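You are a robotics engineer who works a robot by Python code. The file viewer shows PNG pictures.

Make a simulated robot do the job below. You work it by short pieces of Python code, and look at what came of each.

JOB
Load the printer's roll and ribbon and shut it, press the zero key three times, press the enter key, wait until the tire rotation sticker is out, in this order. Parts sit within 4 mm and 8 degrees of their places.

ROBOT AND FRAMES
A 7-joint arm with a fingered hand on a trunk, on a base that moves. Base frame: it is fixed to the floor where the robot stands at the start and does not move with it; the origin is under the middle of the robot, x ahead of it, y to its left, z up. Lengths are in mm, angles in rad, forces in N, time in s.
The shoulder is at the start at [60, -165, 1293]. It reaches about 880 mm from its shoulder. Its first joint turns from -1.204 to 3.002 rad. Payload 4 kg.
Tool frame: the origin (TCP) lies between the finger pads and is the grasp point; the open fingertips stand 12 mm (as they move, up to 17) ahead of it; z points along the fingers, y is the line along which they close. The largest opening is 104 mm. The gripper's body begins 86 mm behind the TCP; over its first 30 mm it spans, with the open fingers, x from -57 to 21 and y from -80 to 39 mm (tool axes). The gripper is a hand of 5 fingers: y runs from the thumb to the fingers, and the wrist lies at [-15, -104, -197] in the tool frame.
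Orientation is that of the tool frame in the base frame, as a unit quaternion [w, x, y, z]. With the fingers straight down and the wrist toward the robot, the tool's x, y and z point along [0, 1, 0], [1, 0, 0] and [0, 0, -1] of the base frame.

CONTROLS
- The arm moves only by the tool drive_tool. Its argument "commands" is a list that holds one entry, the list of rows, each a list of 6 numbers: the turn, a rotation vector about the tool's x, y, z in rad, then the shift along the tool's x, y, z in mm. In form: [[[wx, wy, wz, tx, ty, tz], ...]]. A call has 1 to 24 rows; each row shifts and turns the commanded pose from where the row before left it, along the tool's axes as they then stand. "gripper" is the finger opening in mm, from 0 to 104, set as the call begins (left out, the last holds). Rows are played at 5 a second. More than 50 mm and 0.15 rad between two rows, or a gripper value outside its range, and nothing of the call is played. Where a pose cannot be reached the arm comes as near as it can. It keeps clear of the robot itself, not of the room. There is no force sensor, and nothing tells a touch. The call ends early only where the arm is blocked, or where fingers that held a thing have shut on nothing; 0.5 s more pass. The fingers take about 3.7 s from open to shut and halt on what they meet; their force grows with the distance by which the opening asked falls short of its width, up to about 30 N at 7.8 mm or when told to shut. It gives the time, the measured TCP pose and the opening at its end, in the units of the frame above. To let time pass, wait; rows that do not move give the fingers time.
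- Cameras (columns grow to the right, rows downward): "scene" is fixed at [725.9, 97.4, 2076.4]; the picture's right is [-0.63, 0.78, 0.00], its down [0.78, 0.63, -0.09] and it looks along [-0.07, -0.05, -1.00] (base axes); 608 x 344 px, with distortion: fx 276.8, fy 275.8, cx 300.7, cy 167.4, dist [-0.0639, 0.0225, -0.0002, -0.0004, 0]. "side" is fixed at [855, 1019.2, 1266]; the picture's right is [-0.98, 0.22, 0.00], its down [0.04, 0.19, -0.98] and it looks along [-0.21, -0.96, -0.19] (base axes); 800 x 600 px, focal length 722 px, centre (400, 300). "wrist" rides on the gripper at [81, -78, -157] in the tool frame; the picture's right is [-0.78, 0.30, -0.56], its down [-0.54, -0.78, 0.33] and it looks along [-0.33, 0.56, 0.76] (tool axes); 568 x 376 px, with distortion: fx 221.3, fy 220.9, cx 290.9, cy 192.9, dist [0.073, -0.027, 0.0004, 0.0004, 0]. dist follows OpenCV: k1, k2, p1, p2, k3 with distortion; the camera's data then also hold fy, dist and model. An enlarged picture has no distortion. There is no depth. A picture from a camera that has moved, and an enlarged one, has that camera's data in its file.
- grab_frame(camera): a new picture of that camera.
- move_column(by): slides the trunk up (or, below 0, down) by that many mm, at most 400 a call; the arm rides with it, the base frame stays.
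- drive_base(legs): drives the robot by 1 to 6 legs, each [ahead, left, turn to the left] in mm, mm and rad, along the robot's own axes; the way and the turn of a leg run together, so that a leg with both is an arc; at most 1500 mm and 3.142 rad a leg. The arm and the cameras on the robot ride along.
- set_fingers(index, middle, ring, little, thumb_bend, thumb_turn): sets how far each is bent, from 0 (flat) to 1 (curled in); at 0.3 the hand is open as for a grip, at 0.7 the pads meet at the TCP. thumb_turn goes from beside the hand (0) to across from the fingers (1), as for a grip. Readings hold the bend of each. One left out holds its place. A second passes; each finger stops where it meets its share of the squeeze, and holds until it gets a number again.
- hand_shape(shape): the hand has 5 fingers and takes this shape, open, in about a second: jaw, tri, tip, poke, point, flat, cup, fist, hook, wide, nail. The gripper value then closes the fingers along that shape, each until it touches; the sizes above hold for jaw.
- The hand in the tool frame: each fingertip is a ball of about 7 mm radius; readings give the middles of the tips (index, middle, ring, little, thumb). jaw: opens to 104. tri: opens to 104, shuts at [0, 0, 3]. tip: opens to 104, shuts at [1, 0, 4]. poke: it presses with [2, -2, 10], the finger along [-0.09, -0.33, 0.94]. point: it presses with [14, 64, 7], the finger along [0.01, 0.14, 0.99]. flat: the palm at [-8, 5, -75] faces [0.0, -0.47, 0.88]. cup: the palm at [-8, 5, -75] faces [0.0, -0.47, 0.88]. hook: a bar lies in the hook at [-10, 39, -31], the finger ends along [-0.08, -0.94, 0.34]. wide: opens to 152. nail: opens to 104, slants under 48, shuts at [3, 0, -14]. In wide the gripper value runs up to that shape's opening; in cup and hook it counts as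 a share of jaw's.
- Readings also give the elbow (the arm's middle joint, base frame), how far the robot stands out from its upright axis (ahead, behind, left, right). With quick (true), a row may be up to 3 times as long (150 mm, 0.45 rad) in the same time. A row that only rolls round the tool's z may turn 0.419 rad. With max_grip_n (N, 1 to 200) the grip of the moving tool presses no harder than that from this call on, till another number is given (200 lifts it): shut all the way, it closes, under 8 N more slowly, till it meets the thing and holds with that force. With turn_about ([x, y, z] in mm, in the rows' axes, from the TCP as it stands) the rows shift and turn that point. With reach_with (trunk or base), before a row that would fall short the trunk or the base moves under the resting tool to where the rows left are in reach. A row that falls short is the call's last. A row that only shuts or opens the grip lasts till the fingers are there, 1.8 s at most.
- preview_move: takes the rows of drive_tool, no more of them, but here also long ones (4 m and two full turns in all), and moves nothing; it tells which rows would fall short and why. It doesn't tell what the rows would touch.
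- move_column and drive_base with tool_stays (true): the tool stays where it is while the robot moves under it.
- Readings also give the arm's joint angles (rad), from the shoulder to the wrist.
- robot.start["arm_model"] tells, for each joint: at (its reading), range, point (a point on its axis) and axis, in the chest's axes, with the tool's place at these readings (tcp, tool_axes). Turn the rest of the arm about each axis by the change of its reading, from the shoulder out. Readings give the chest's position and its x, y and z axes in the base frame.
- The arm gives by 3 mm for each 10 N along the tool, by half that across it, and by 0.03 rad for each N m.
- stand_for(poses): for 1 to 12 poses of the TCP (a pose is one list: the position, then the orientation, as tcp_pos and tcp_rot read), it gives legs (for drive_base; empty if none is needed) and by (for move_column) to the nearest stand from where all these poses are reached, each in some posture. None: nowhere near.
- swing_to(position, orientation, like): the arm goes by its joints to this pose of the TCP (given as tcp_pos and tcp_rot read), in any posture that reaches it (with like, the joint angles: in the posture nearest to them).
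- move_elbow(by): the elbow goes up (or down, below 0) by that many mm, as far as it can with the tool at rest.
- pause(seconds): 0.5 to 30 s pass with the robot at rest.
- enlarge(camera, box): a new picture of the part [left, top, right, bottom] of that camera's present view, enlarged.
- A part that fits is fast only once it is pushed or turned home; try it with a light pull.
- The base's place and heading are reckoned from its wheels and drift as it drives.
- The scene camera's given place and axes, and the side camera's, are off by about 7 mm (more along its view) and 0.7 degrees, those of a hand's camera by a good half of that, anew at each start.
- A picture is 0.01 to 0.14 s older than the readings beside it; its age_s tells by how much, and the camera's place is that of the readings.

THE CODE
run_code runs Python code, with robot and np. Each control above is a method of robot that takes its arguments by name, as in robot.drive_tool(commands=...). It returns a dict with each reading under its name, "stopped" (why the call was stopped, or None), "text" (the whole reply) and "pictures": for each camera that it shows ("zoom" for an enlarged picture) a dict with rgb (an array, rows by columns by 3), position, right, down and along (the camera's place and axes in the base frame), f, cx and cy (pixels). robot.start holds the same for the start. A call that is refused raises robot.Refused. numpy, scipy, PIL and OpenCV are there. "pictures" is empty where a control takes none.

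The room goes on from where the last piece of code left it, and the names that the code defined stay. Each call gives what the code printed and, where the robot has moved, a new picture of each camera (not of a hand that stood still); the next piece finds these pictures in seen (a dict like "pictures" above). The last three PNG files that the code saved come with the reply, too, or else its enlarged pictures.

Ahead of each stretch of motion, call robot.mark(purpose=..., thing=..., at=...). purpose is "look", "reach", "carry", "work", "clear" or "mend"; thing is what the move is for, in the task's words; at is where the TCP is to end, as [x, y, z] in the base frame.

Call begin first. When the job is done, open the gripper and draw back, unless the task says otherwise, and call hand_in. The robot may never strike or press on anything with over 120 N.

Request:
begin()

```text
The code runs in /workdir/runs/start0.
time: 0.0
tcp_pos: [249.2, 190.0, 1294.2]
tcp_rot: [-0.001, 0.707, 0.707, 0.0]
finger_gap: 103.8
shape: jaw
bend: [0.3, 0.3, 0.3, 0.3, 0.3, 0.97]
fingertips: [[6.4, 57.8, 2.4], [-10.9, 59.0, 3.8], [-27.9, 59.4, 0.0], [-42.9, 57.3, -18.8], [-0.4, -59.7, 1.7]]
joint angles: [2.318, -0.131, -1.293, 1.958, -1.375, 1.775, -1.018]
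elbow: [303.5, -102.7, 1523.0]
trunk travel left (down, up): [-788.0, 122.0]
robot x, y, heading: [-3.9, 3.2, -0.004]
stands out: [385.0, 240.0, 240.0, 240.0]
chest position: [1.5, -0.4, 1292.9]
chest axes: [[1.0, 0.0, -0.0016], [0.0, 1.0, 0.0002], [0.0016, -0.0002, 1.0]]
at 0 s; pictures: scene, wrist, side
```

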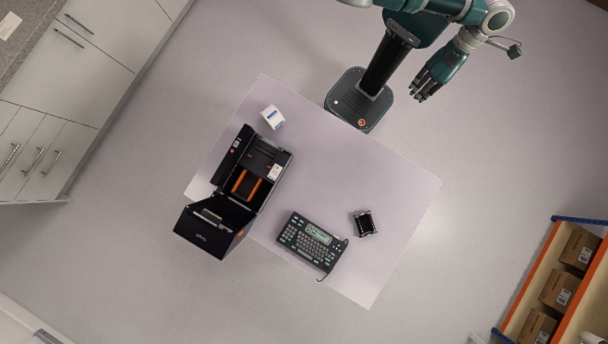

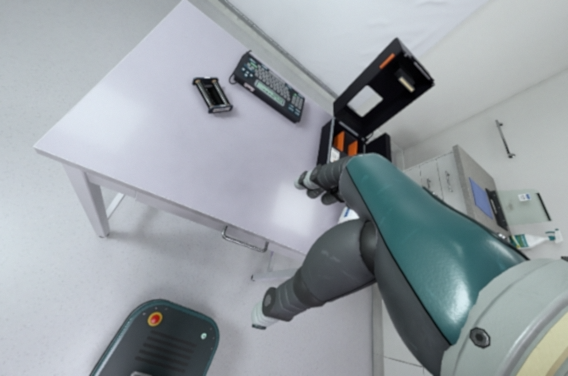

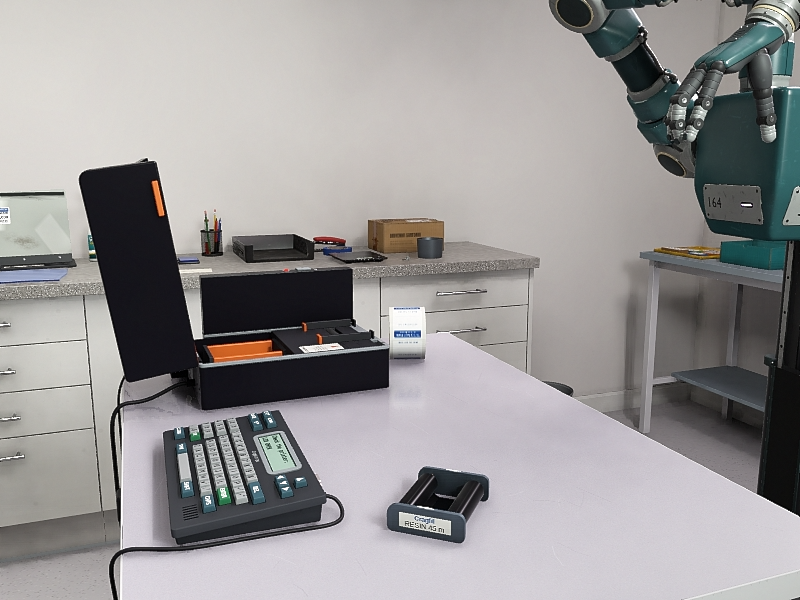

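```python
from PIL import Image
import json
print(robot.start.keys())
print(robot.start['arm_model'])
def save(p,name):
    Image.fromarray(np.asarray(p['rgb']).astype(np.uint8)).save(name)
Z={}
def zoom(cam,box,name):
    r=robot.enlarge(camera=cam,box=box)
    p=r['pictures']['zoom']; Z[name]=p
    save(p,name+'.png')
    print(name,p['rgb'].shape,{k:v for k,v in p.items() if k!='rgb'})
    return p
zoom('scene',[165,110,305,270],'sc_pr')
zoom('side',[170,250,440,430],'sd_pr')
zoom('scene',[265,200,385,290],'sc_kb')
```

```text
dict_keys(['stopped', 'text', 'time', 'tcp_pos', 'tcp_rot', 'finger_gap', 'shape', 'bend', 'fingertips', 'joint angles', 'elbow', 'trunk travel left (down, up)', 'robot x, y, heading', 'stands out', 'chest position', 'chest axes', 'pictures', 'arm_model'])
{'at': [2.31797, -0.1302, -1.29242, 1.95878, -1.37514, 1.77465, -1.01823], 'range': [[-1.15192, 2.96706], [-0.40143, 2.56563], [-2.56563, 2.56563], [0.03491, 2.51327], [-2.86234, 2.86234], [-2.00713, 2.00713], [-3.00197, 3.00197]], 'point': [[57.9, -94.7, 0.0], [57.9, -164.7, 0.0], [132.0, -151.5, 68.9], [299.3, -101.5, 231.8], [256.1, -6.5, 230.1], [140.2, 174.8, 197.9], [173.4, 174.9, 154.0]], 'axis': [[0.0, -1.0, 0.0002], [0.6807, -0.0001, -0.7325], [0.7263, 0.13, 0.675], [-0.6284, -0.2723, 0.7287], [-0.5326, 0.8333, -0.1479], [-0.6783, -0.5248, -0.5142], [0.6035, 0.0012, -0.7973]], 'slides': [False, False, False, False, False, False, False], 'tcp': [245.0, 190.1, 0.9], 'tool_axes': [[-0.0008, 1.0, 0.001], [1.0, 0.0008, 0.0022], [0.0022, 0.001, -1.0]]}
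sc_pr (346, 608, 3) {'position': array([ 725.9,   97.4, 2076.4]), 'right': array([-0.6275,  0.7786,  0.    ]), 'down': array([ 0.7757,  0.6251, -0.0866]), 'along': array([-0.0674, -0.0543, -0.9962]), 'f': 584.0, 'cx': 445.6, 'cy': 123.4, 'age_s': 0.047}
sd_pr (600, 800, 3) {'position': array([ 855. , 1019.2, 1266. ]), 'right': array([-0.9757,  0.2189,  0.    ]), 'down': array([ 0.0419,  0.1866, -0.9815]), 'along': array([-0.2149, -0.9577, -0.1913]), 'f': 2139.5, 'cx': 681.5, 'cy': 181.5, 'age_s': 0.055}
sc_kb (346, 608, 3) {'position': array([ 725.9,   97.4, 2076.4]), 'right': array([-0.6275,  0.7786,  0.    ]), 'down': array([ 0.7757,  0.6251, -0.0866]), 'along': array([-0.0674, -0.0543, -0.9962]), 'f': 1034.3, 'cx': 211.2, 'cy': -122.7, 'age_s': 0.047}
at 0 s; pictures: sc_pr.png, sd_pr.png, sc_kb.png
```

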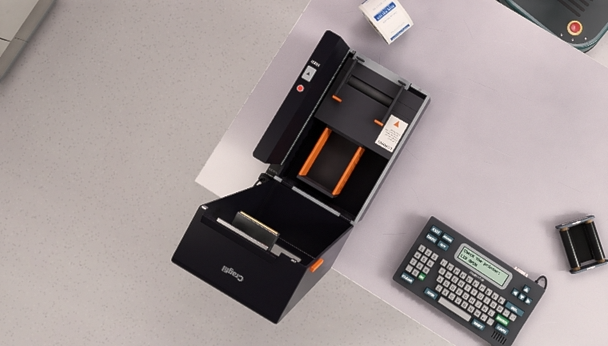

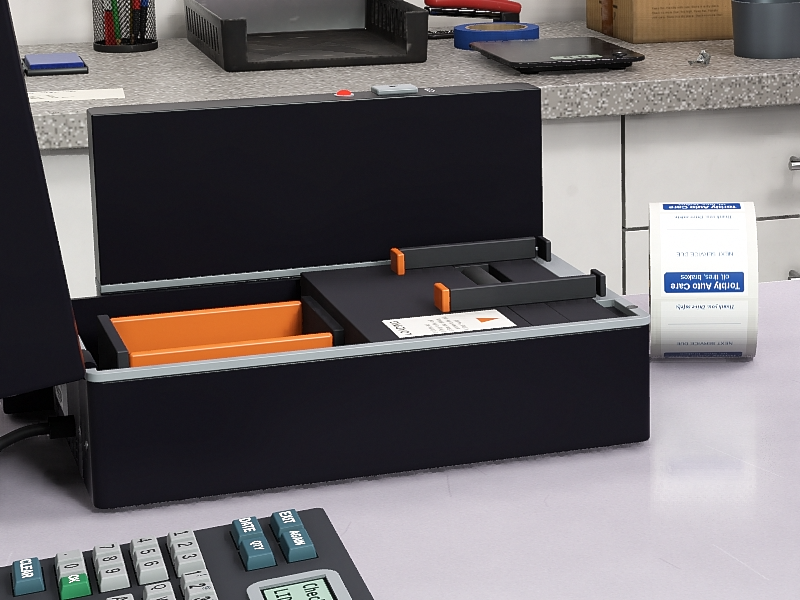

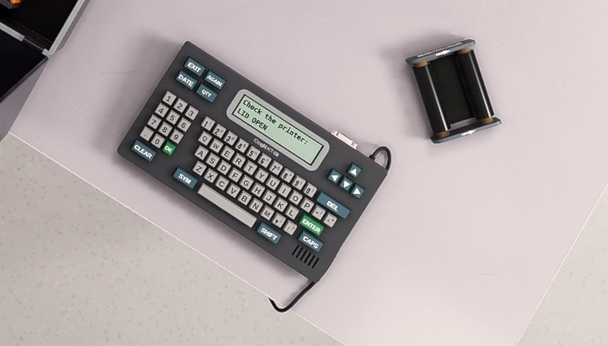

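```python
zoom('scene',[255,155,300,185],'sc_label')
zoom('side',[290,315,400,365],'sd_label')
zoom('scene',[215,130,305,215],'sc_bay')
```

```text
sc_label (346, 608, 3) {'position': array([ 725.9,   97.4, 2076.4]), 'right': array([-0.6275,  0.7786,  0.    ]), 'down': array([ 0.7757,  0.6251, -0.0866]), 'along': array([-0.0674, -0.0543, -0.9962]), 'f': 3168.2, 'cx': 570.1, 'cy': 142.9, 'age_s': 0.047}
sd_label (600, 800, 3) {'position': array([ 855. , 1019.2, 1266. ]), 'right': array([-0.9757,  0.2189,  0.    ]), 'down': array([ 0.0419,  0.1866, -0.9815]), 'along': array([-0.2149, -0.9577, -0.1913]), 'f': 5251.5, 'cx': 800.0, 'cy': 9.1, 'age_s': 0.055}
sc_bay (346, 608, 3) {'position': array([ 725.9,   97.4, 2076.4]), 'right': array([-0.6275,  0.7786,  0.    ]), 'down': array([ 0.7757,  0.6251, -0.0866]), 'along': array([-0.0674, -0.0543, -0.9962]), 'f': 1113.7, 'cx': 468.9, 'cy': 151.7, 'age_s': 0.047}
at 0 s; pictures: sc_label.png, sd_label.png, sc_bay.png
```

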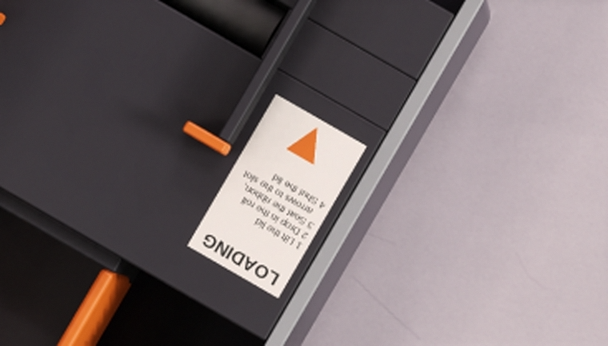

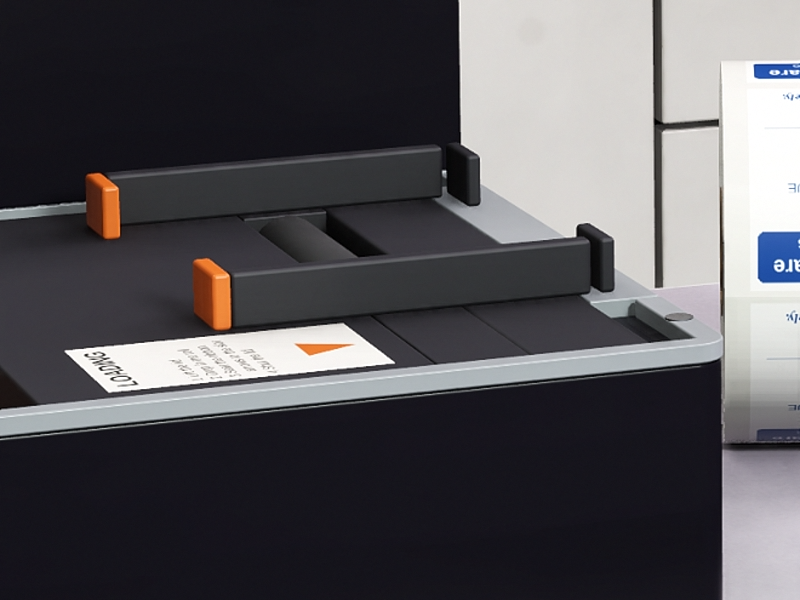

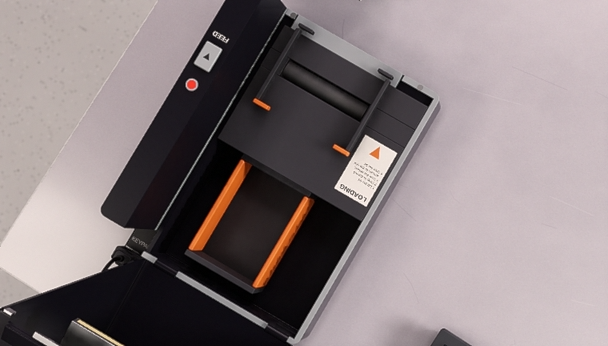

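```python
zoom('scene',[250,100,300,135],'sc_roll')
zoom('side',[365,295,455,370],'sd_roll')
zoom('side',[370,450,510,555],'sd_rib')
```

```text
sc_roll (346, 608, 3) {'position': array([ 725.9,   97.4, 2076.4]), 'right': array([-0.6275,  0.7786,  0.    ]), 'down': array([ 0.7757,  0.6251, -0.0866]), 'along': array([-0.0674, -0.0543, -0.9962]), 'f': 2695.7, 'cx': 555.3, 'cy': 662.4, 'age_s': 0.047}
sd_roll (600, 800, 3) {'position': array([ 855. , 1019.2, 1266. ]), 'right': array([-0.9757,  0.2189,  0.    ]), 'down': array([ 0.0419,  0.1866, -0.9815]), 'along': array([-0.2149, -0.9577, -0.1913]), 'f': 5776.6, 'cx': 320.0, 'cy': 40.0, 'age_s': 0.055}
sd_rib (600, 800, 3) {'position': array([ 855. , 1019.2, 1266. ]), 'right': array([-0.9757,  0.2189,  0.    ]), 'down': array([ 0.0419,  0.1866, -0.9815]), 'along': array([-0.2149, -0.9577, -0.1913]), 'f': 4126.1, 'cx': 171.4, 'cy': -857.1, 'age_s': 0.055}
at 0 s; pictures: sc_roll.png, sd_roll.png, sd_rib.png
```

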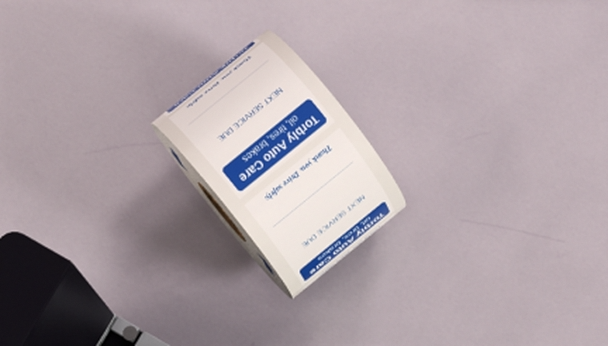

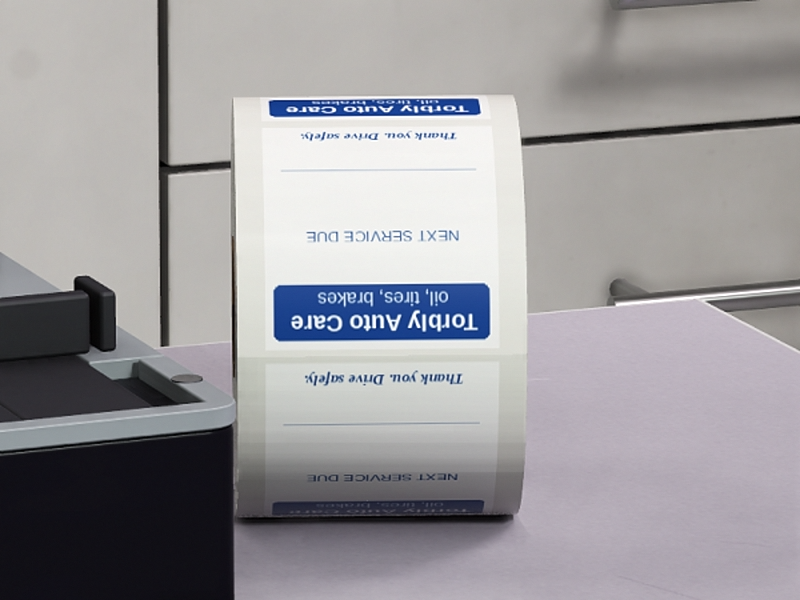

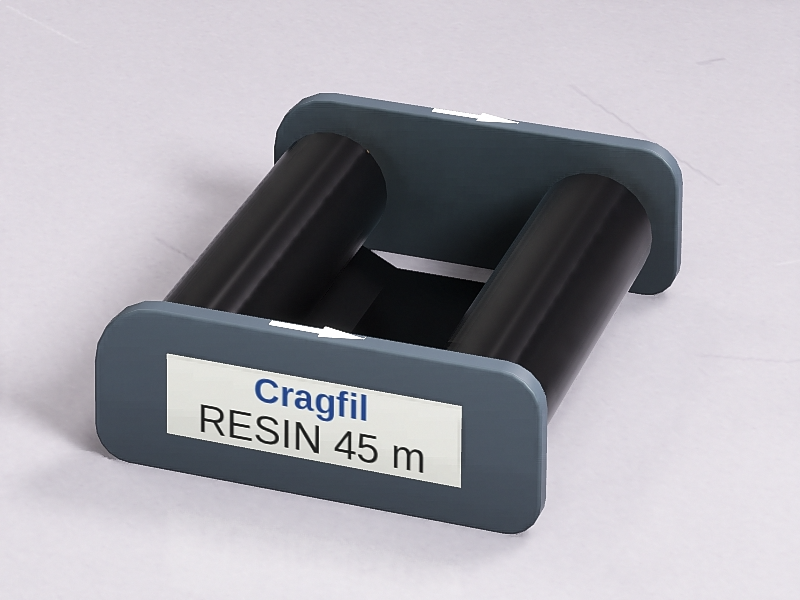

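```python
zoom('scene',[335,203,395,243],'sc_rib')
zoom('wrist',[300,25,450,190],'wr_pr')
zoom('side',[40,140,300,420],'sd_lid')
```

```text
sc_rib (346, 608, 3) {'position': array([ 725.9,   97.4, 2076.4]), 'right': array([-0.6275,  0.7786,  0.    ]), 'down': array([ 0.7757,  0.6251, -0.0866]), 'along': array([-0.0674, -0.0543, -0.9962]), 'f': 2335.9, 'cx': -243.8, 'cy': -302.5, 'age_s': 0.047}
wr_pr (377, 568, 3) {'position': array([ 171.9,  269.9, 1451.6]), 'right': array([ 0.2965, -0.7761,  0.5566]), 'down': array([-0.7766, -0.5351, -0.3324]), 'along': array([ 0.5558, -0.3336, -0.7614]), 'f': 519.8, 'cx': 92.2, 'cy': 383.1, 'age_s': 0.023}
sd_lid (600, 800, 3) {'position': array([ 855. , 1019.2, 1266. ]), 'right': array([-0.9757,  0.2189,  0.    ]), 'down': array([ 0.0419,  0.1866, -0.9815]), 'along': array([-0.2149, -0.9577, -0.1913]), 'f': 1547.3, 'cx': 857.1, 'cy': 342.9, 'age_s': 0.055}
at 0 s; pictures: sc_rib.png, wr_pr.png, sd_lid.png
```

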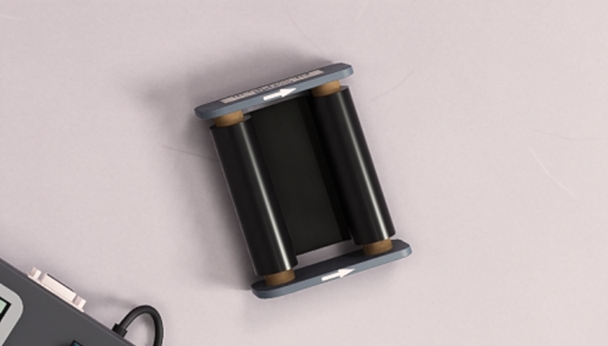

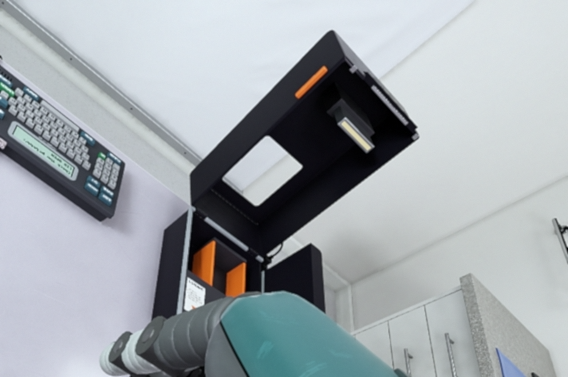

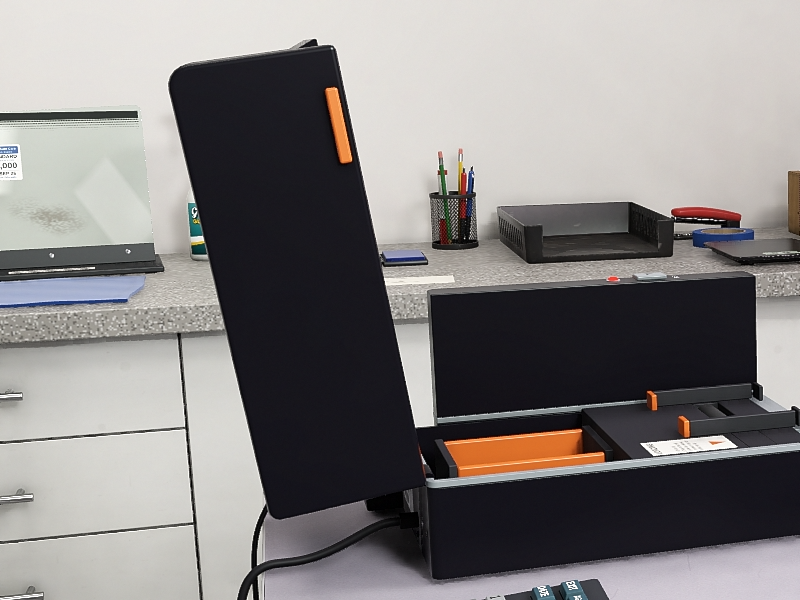

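```python
def zoom(cam,box,name,up=1):
    r=robot.enlarge(camera=cam,box=box)
    p=r['pictures']['zoom']; Z[name]=p
    im=Image.fromarray(np.asarray(p['rgb']).astype(np.uint8))
    if up!=1: im=im.resize((im.width*up,im.height*up),Image.BICUBIC)
    im.save(name+'.png')
    print(name,p['rgb'].shape,p['f'],p['cx'],p['cy'])
    return p
zoom('scene',[258,107,282,131],'sc_roll2',2)
zoom('wrist',[325,195,375,235],'wr_roll',2)
zoom('scene',[222,163,272,207],'sc_bay2',2)
for k,v in robot.start['pictures'].items(): print(k,{a:b for a,b in v.items() if a!='rgb'})
```

```text
sc_roll2 (346, 608, 3) 3937.7 742.1 866.4
wr_roll (377, 568, 3) 2086.5 -268.2 -19.3
sc_bay2 (346, 608, 3) 2153.4 723.4 34.3
scene {'position': array([ 725.9,   97.4, 2076.4]), 'right': array([-0.6275,  0.7786,  0.    ]), 'down': array([ 0.7757,  0.6251, -0.0866]), 'along': array([-0.0674, -0.0543, -0.9962]), 'f': 276.8, 'cx': 300.7, 'cy': 167.4, 'fy': 275.8, 'dist': array([-0.0639,  0.0225, -0.0002, -0.0004,  0.    ]), 'model': 'radial', 'age_s': 0.047}
wrist {'position': array([ 171.9,  269.9, 1451.6]), 'right': array([ 0.2965, -0.7761,  0.5566]), 'down': array([-0.7766, -0.5351, -0.3324]), 'along': array([ 0.5558, -0.3336, -0.7614]), 'f': 221.3, 'cx': 290.9, 'cy': 192.9, 'fy': 220.9, 'dist': array([ 0.073 , -0.027 ,  0.0004,  0.0004,  0.    ]), 'model': 'radial', 'age_s': 0.023}
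side {'position': array([ 855. , 1019.2, 1266. ]), 'right': array([-0.9757,  0.2189,  0.    ]), 'down': array([ 0.0419,  0.1866, -0.9815]), 'along': array([-0.2149, -0.9577, -0.1913]), 'f': 722.1, 'cx': 400.0, 'cy': 300.0, 'age_s': 0.055}
at 0 s; pictures: sc_roll2.png, wr_roll.png, sc_bay2.png
```

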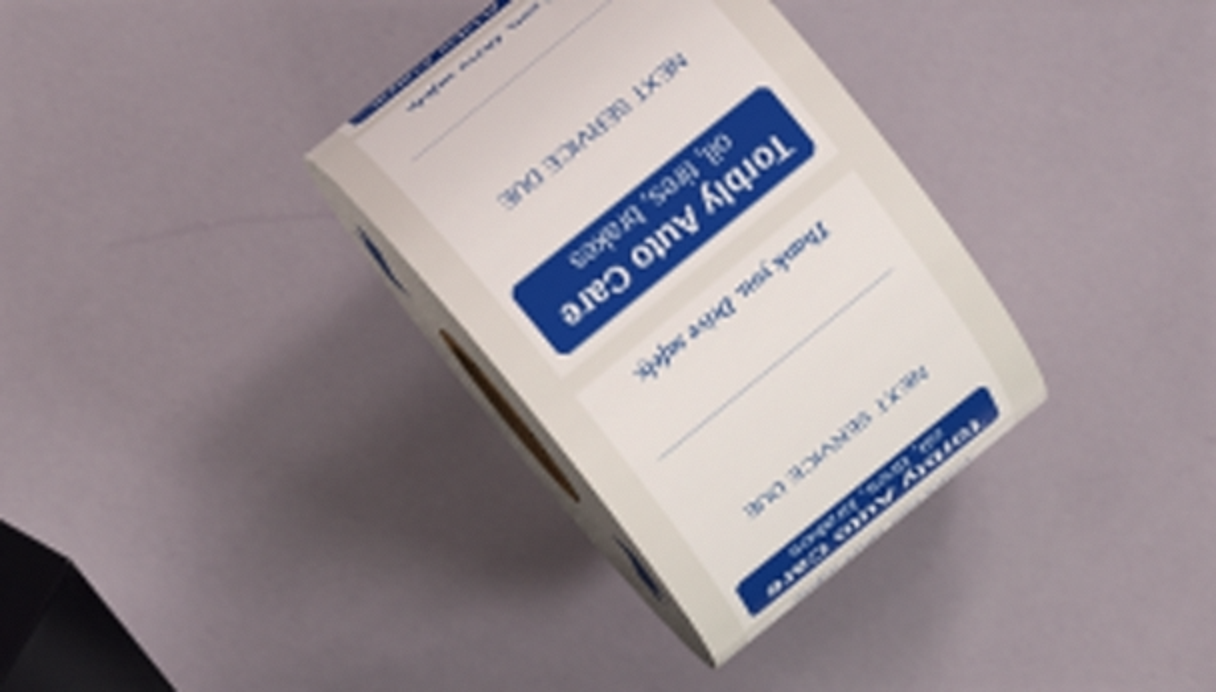

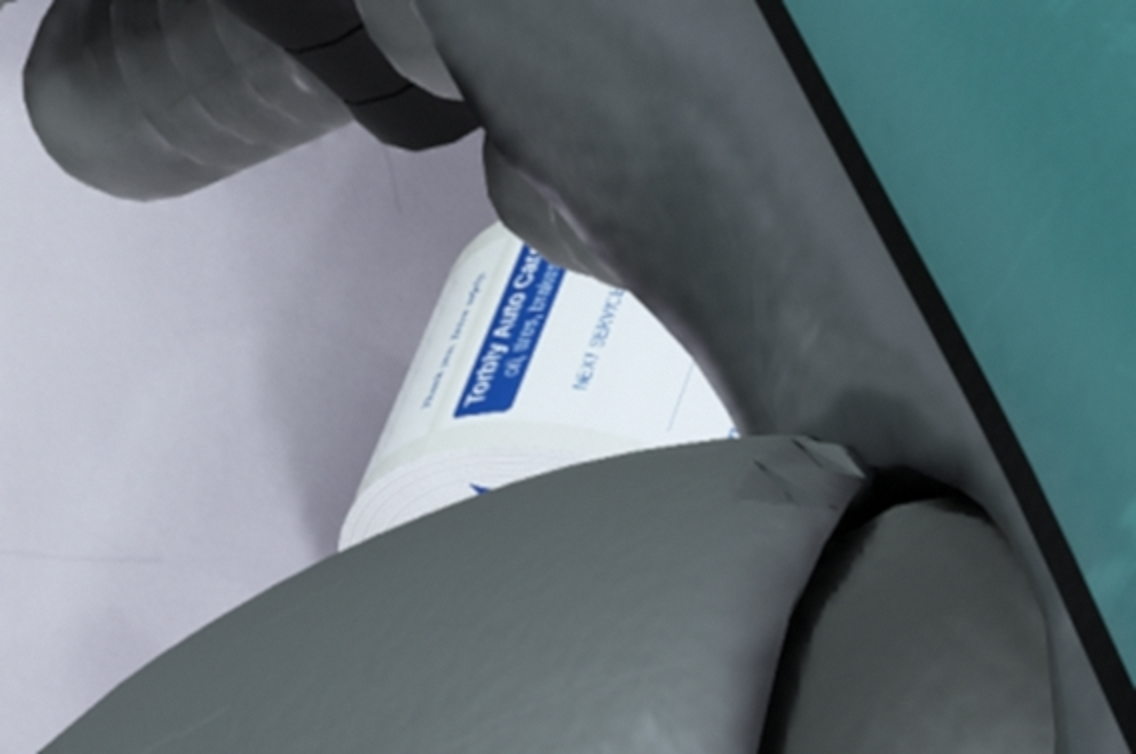

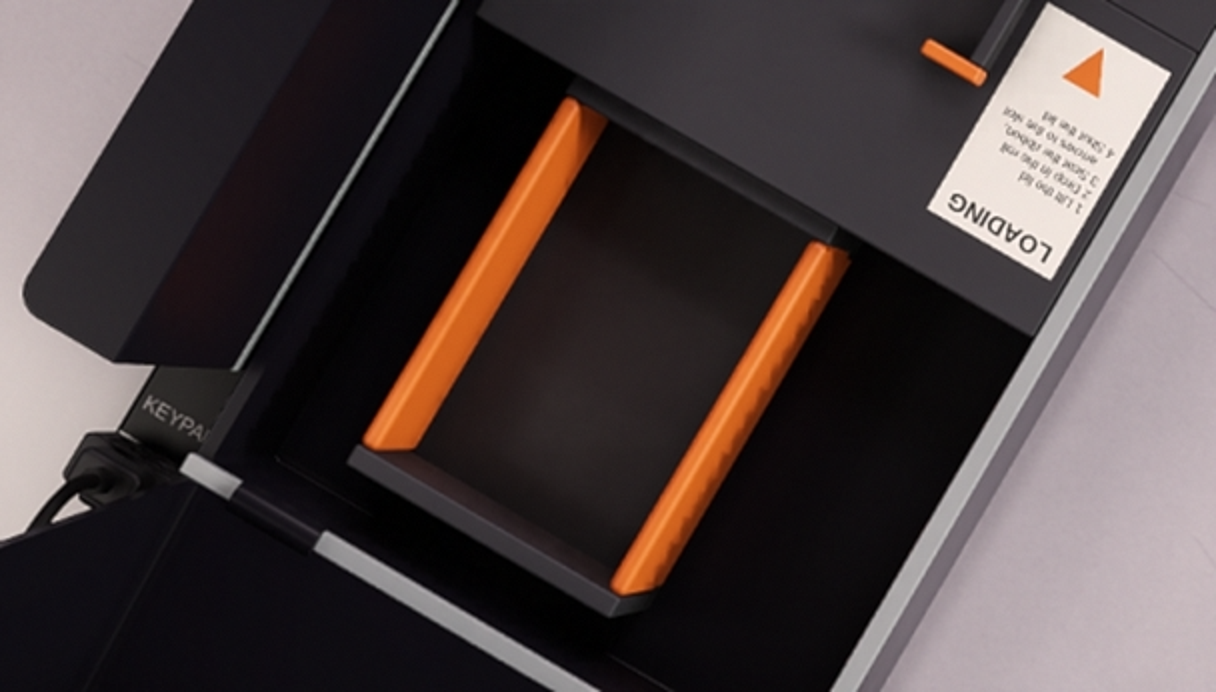

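```python
import cv2
from scipy.spatial.transform import Rotation as Rot
from scipy.optimize import least_squares
np.set_printoptions(precision=2,suppress=True,linewidth=150)
def camR(p):
    M=np.array([p['right'],p['down'],p['along']],float).T
    U,_,Vt=np.linalg.svd(M); return U@Vt
def ray(p,u,v):
    if 'dist' in p:
        K=np.array([[p['f'],0,p['cx']],[0,p.get('fy',p['f']),p['cy']],[0,0,1]])
        x,y=cv2.undistortPoints(np.array([[[u,v]]],float),K,np.array(p['dist'])).ravel()
    else: x,y=(u-p['cx'])/p['f'],(v-p['cy'])/p['f']
    d=camR(p)@np.array([x,y,1.]); return np.array(p['position'],float),d/np.linalg.norm(d)
def tri(obs):
    A=np.zeros((3,3));b=np.zeros(3);rs=[]
    for n,u,v in obs:
        o,d=ray(Z[n],u,v);M=np.eye(3)-np.outer(d,d);A+=M;b+=M@o;rs.append((o,M))
    X=np.linalg.solve(A,b)
    return X,[round(float(np.linalg.norm(M@(X-o))),1) for o,M in rs]
for k,v in robot.start['pictures'].items(): Z[k+'0']=v
P={}
P['lab1']=[('sc_label',276,94),('sd_label',343,323)]
P['lab2']=[('sc_label',367,146),('sd_label',396,363)]
P['lab3']=[('sc_label',279,298),('sd_label',108,393)]
P['lab4']=[('sc_label',187,245),('sd_label',65,350)]
P['ribA1']=[('sc_rib',297,89),('sd_rib',520,122)]
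P['ribA2']=[('sc_rib',355,270),('sd_rib',365,337)]
for k in P: print(k,*tri(P[k]))
zoom('side',[640,30,800,150],'sd_hand')
zoom('scene',[395,60,465,110],'sc_hand',2)
zoom('side',[150,400,350,550],'sd_kb')
```

```text
lab1 [708.12 -52.28 988.49] [5.4, 5.4]
lab2 [702.23 -16.44 988.74] [5.2, 5.2]
lab3 [761.88  -6.73 988.31] [5.3, 5.3]
lab4 [767.53 -42.87 988.24] [5.2, 5.2]
ribA1 [637.37 353.39 950.48] [3.7, 3.7]
ribA2 [686.85 426.82 950.78] [3.2, 3.2]
sd_hand (600, 800, 3) 3610.4 -1200.0 1350.0
sc_hand (346, 608, 3) 1816.4 -563.5 727.5
sd_kb (600, 800, 3) 2888.3 1000.0 -400.0
at 0 s; pictures: sd_hand.png, sc_hand.png, sd_kb.png
```

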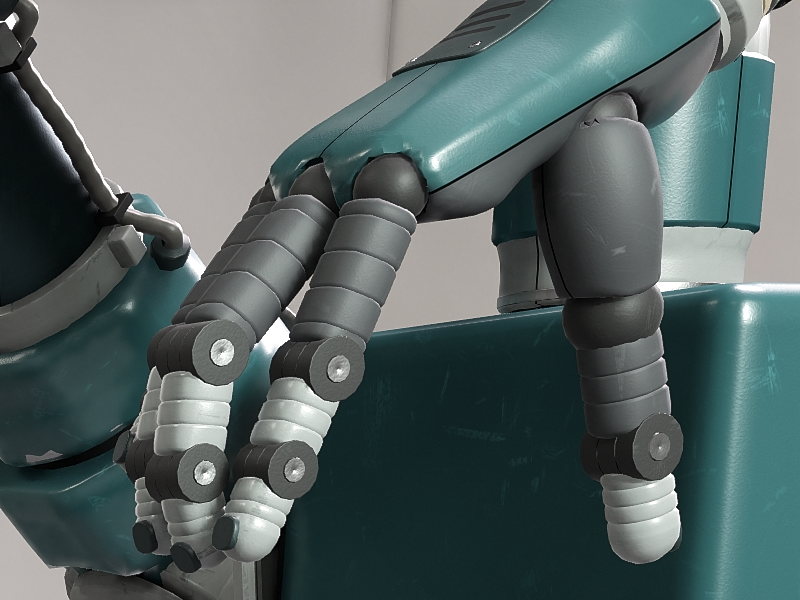

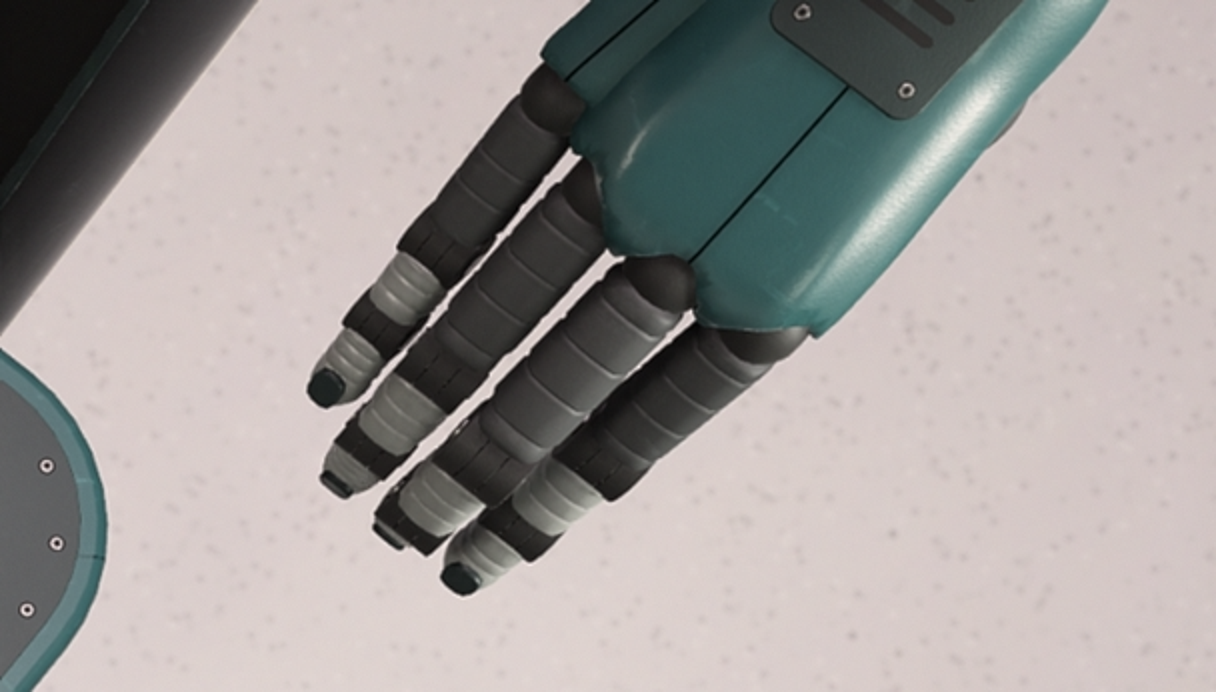

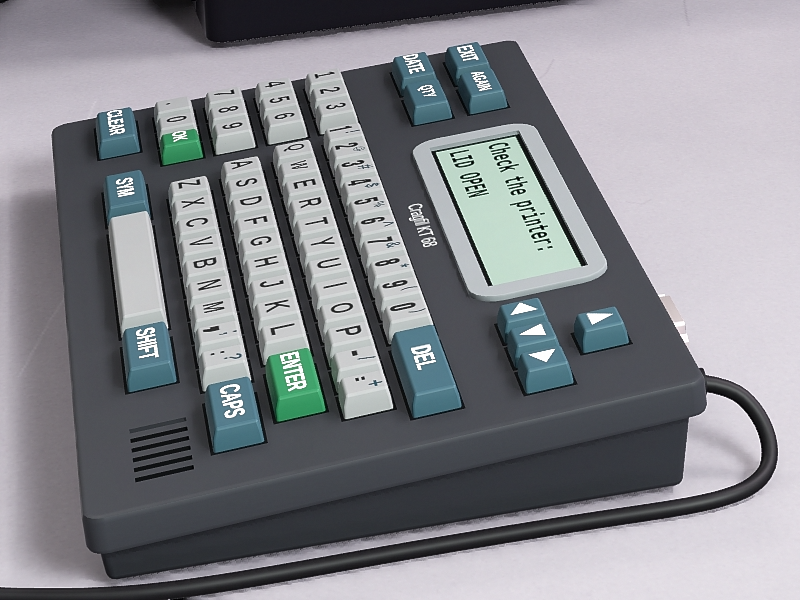

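```python
zoom('wrist',[225,45,315,130],'wr_kb',2)
zoom('scene',[275,208,355,280],'sc_kb2',2)
zoom('wrist',[180,70,245,118],'wr_rib',2)
```

```text
wr_kb (377, 568, 3) 1015.3 378.5 662.5
sc_kb2 (346, 608, 3) 1298.6 235.7 -191.5
wr_rib (377, 568, 3) 1765.8 896.5 962.4
at 0 s; pictures: wr_kb.png, sc_kb2.png, wr_rib.png
```

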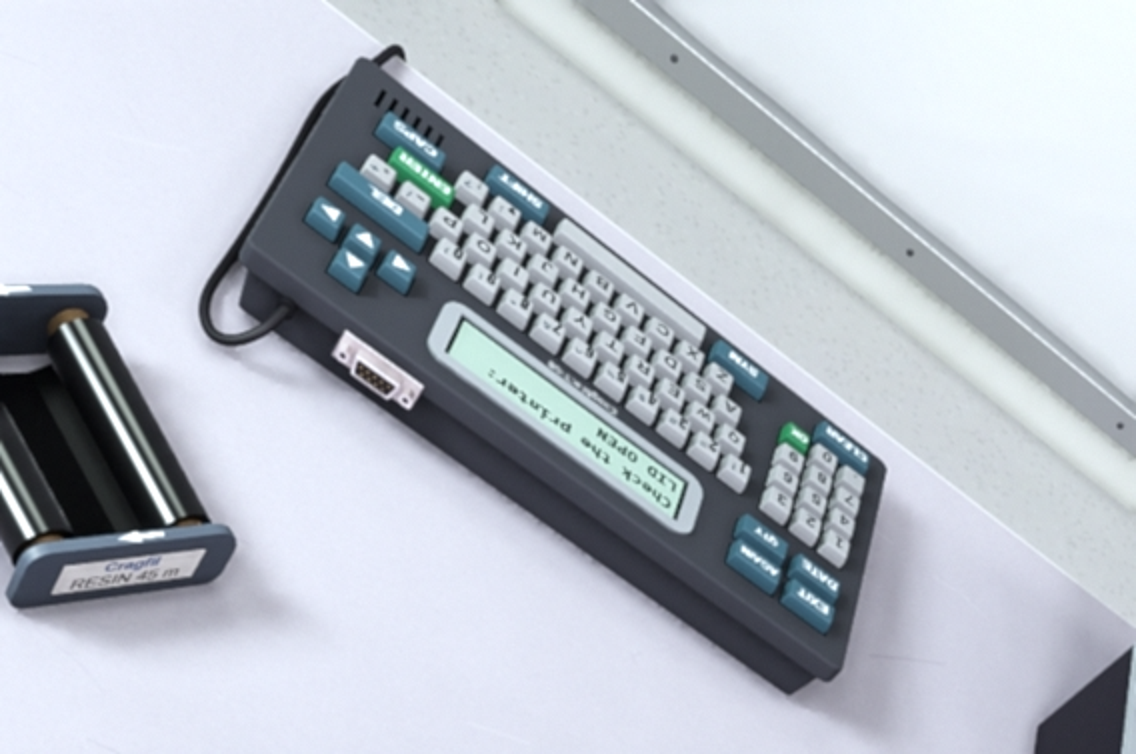

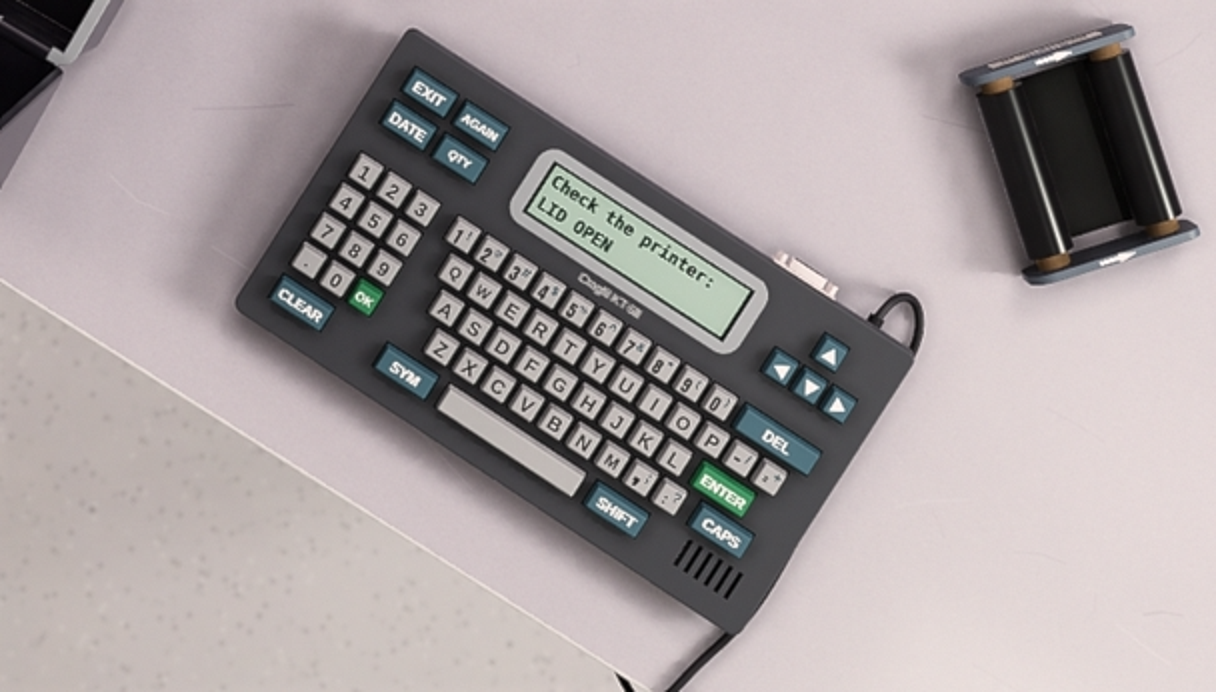

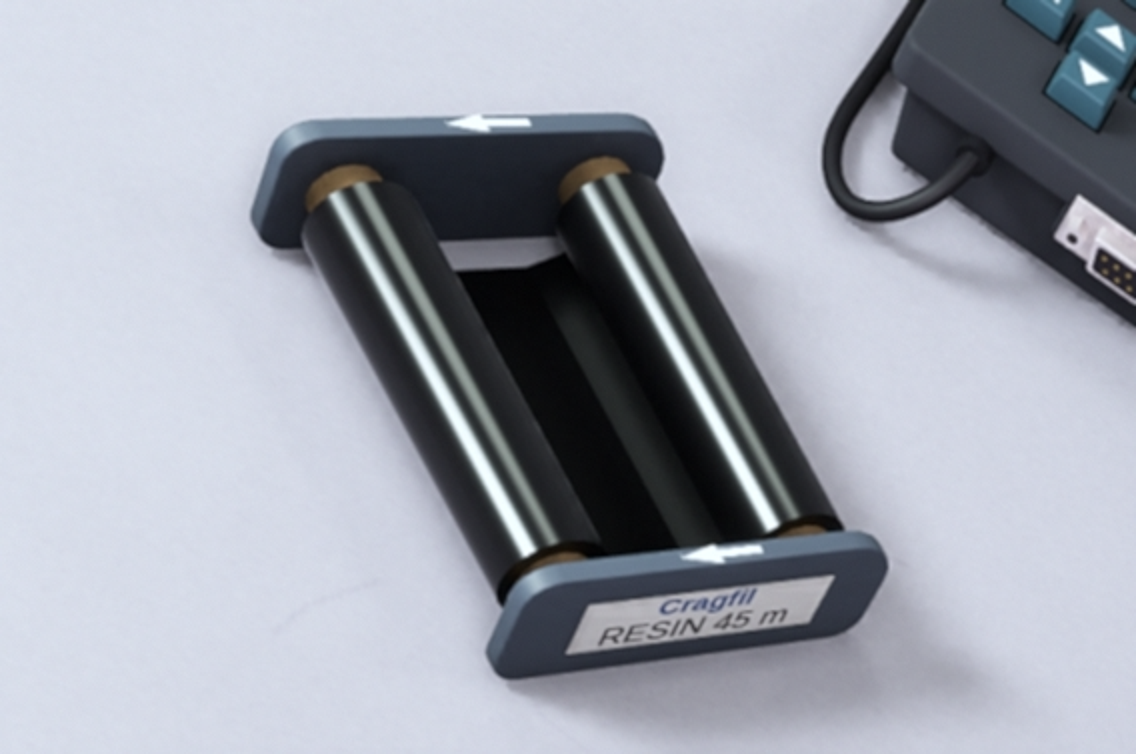

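```python
zoom('wrist',[310,115,400,175],'wr_bay',2)
zoom('wrist',[230,280,320,340],'wr_thumb',2)
zoom('wrist',[280,155,370,215],'wr_idx',2)
```

```text
wr_bay (377, 568, 3) 1396.7 -114.5 488.0
wr_thumb (377, 568, 3) 1416.3 383.8 -545.9
wr_idx (377, 568, 3) 1389.1 72.1 237.8
at 0 s; pictures: wr_bay.png, wr_thumb.png, wr_idx.png
```

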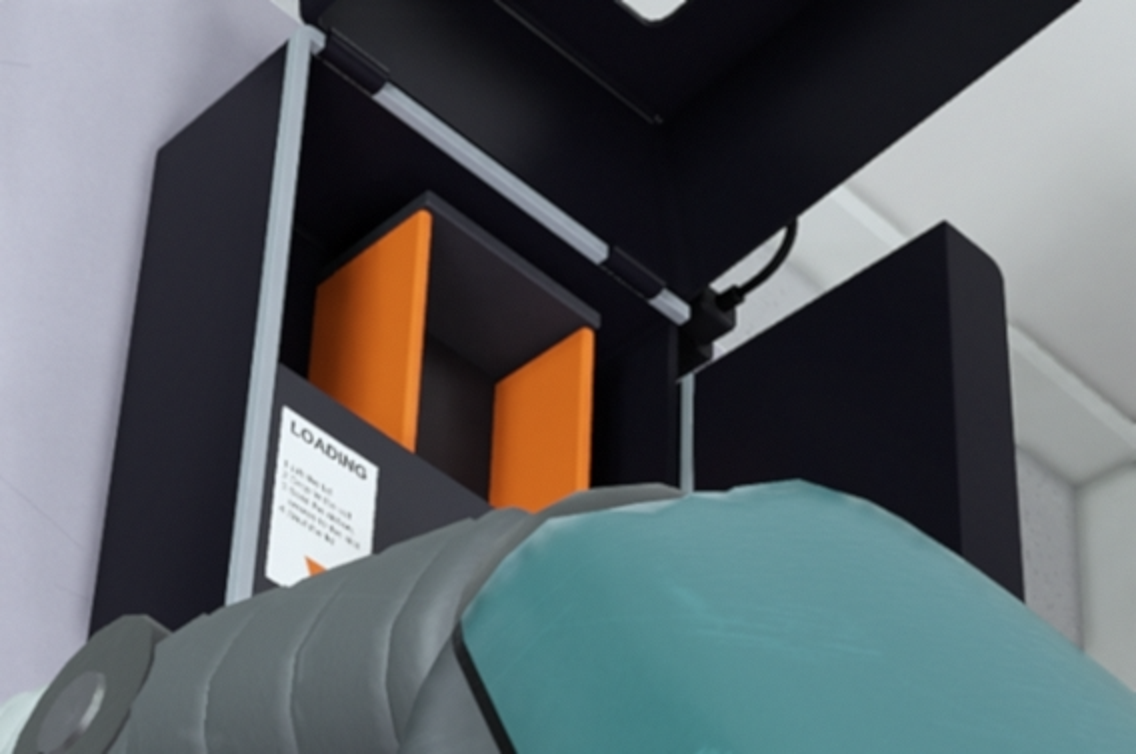

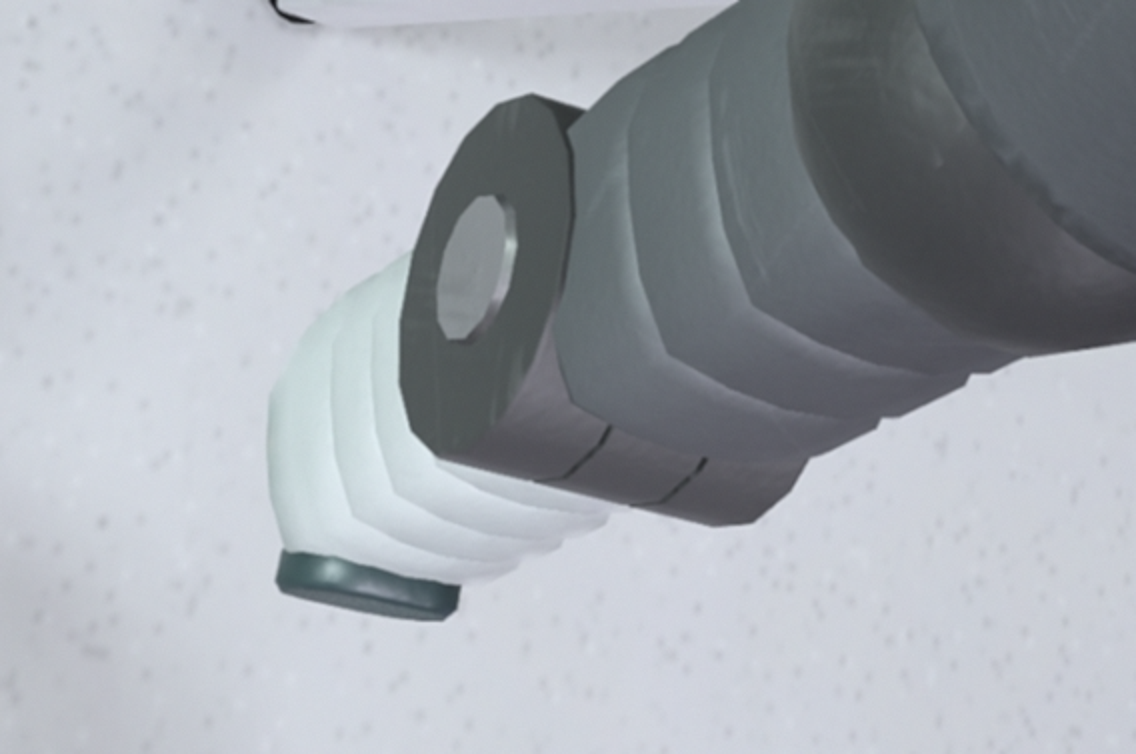

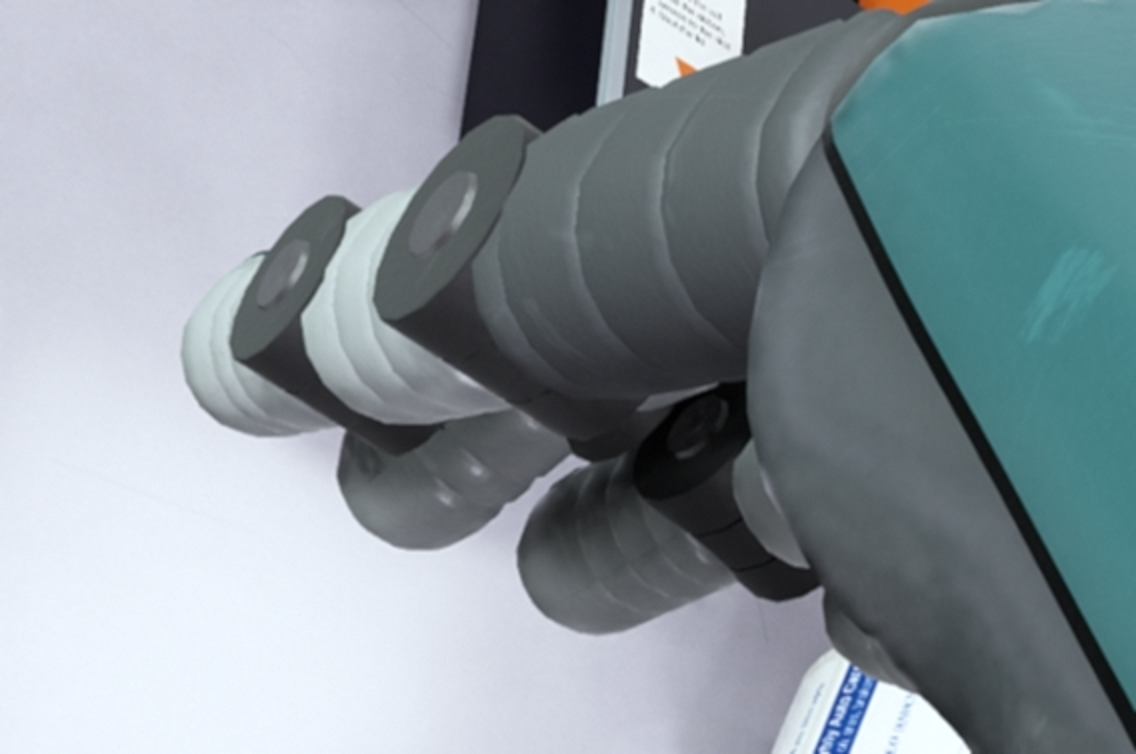

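```python
def zq(cam,box,name):
    r=robot.enlarge(camera=cam,box=box); Z[name]=r['pictures']['zoom']; return r
def montage(names,out,cols=2,w=608):
    ims=[Image.fromarray(np.asarray(Z[n]['rgb']).astype(np.uint8)) for n in names]
    W=max(i.width for i in ims);H=max(i.height for i in ims)
    M=Image.new('RGB',(W*cols,H*((len(ims)+cols-1)//cols)))
    for k,i in enumerate(ims): M.paste(i,((k%cols)*W,(k//cols)*H))
    M.save(out)
r=zq('scene',[240,60,290,88],'sc_t1');print(r.keys())
zq('scene',[415,168,465,196],'sc_t2');zq('scene',[345,295,395,323],'sc_t3');zq('scene',[160,180,210,208],'sc_t4')
montage(['sc_t1','sc_t2','sc_t3','sc_t4'],'m1.png')
zoom('scene',[168,190,258,265],'sc_lid',2)
zoom('wrist',[365,30,445,110],'wr_lid',2)
```

```text
dict_keys(['stopped', 'text', '11.93 times; it has an f, cx and cy of its own', 'pictures'])
sc_lid (346, 608, 3) 1237.4 702.2 -101.7
wr_lid (377, 568, 3) 1076.2 -252.4 767.3
at 0 s; pictures: m1.png, sc_lid.png, wr_lid.png
```

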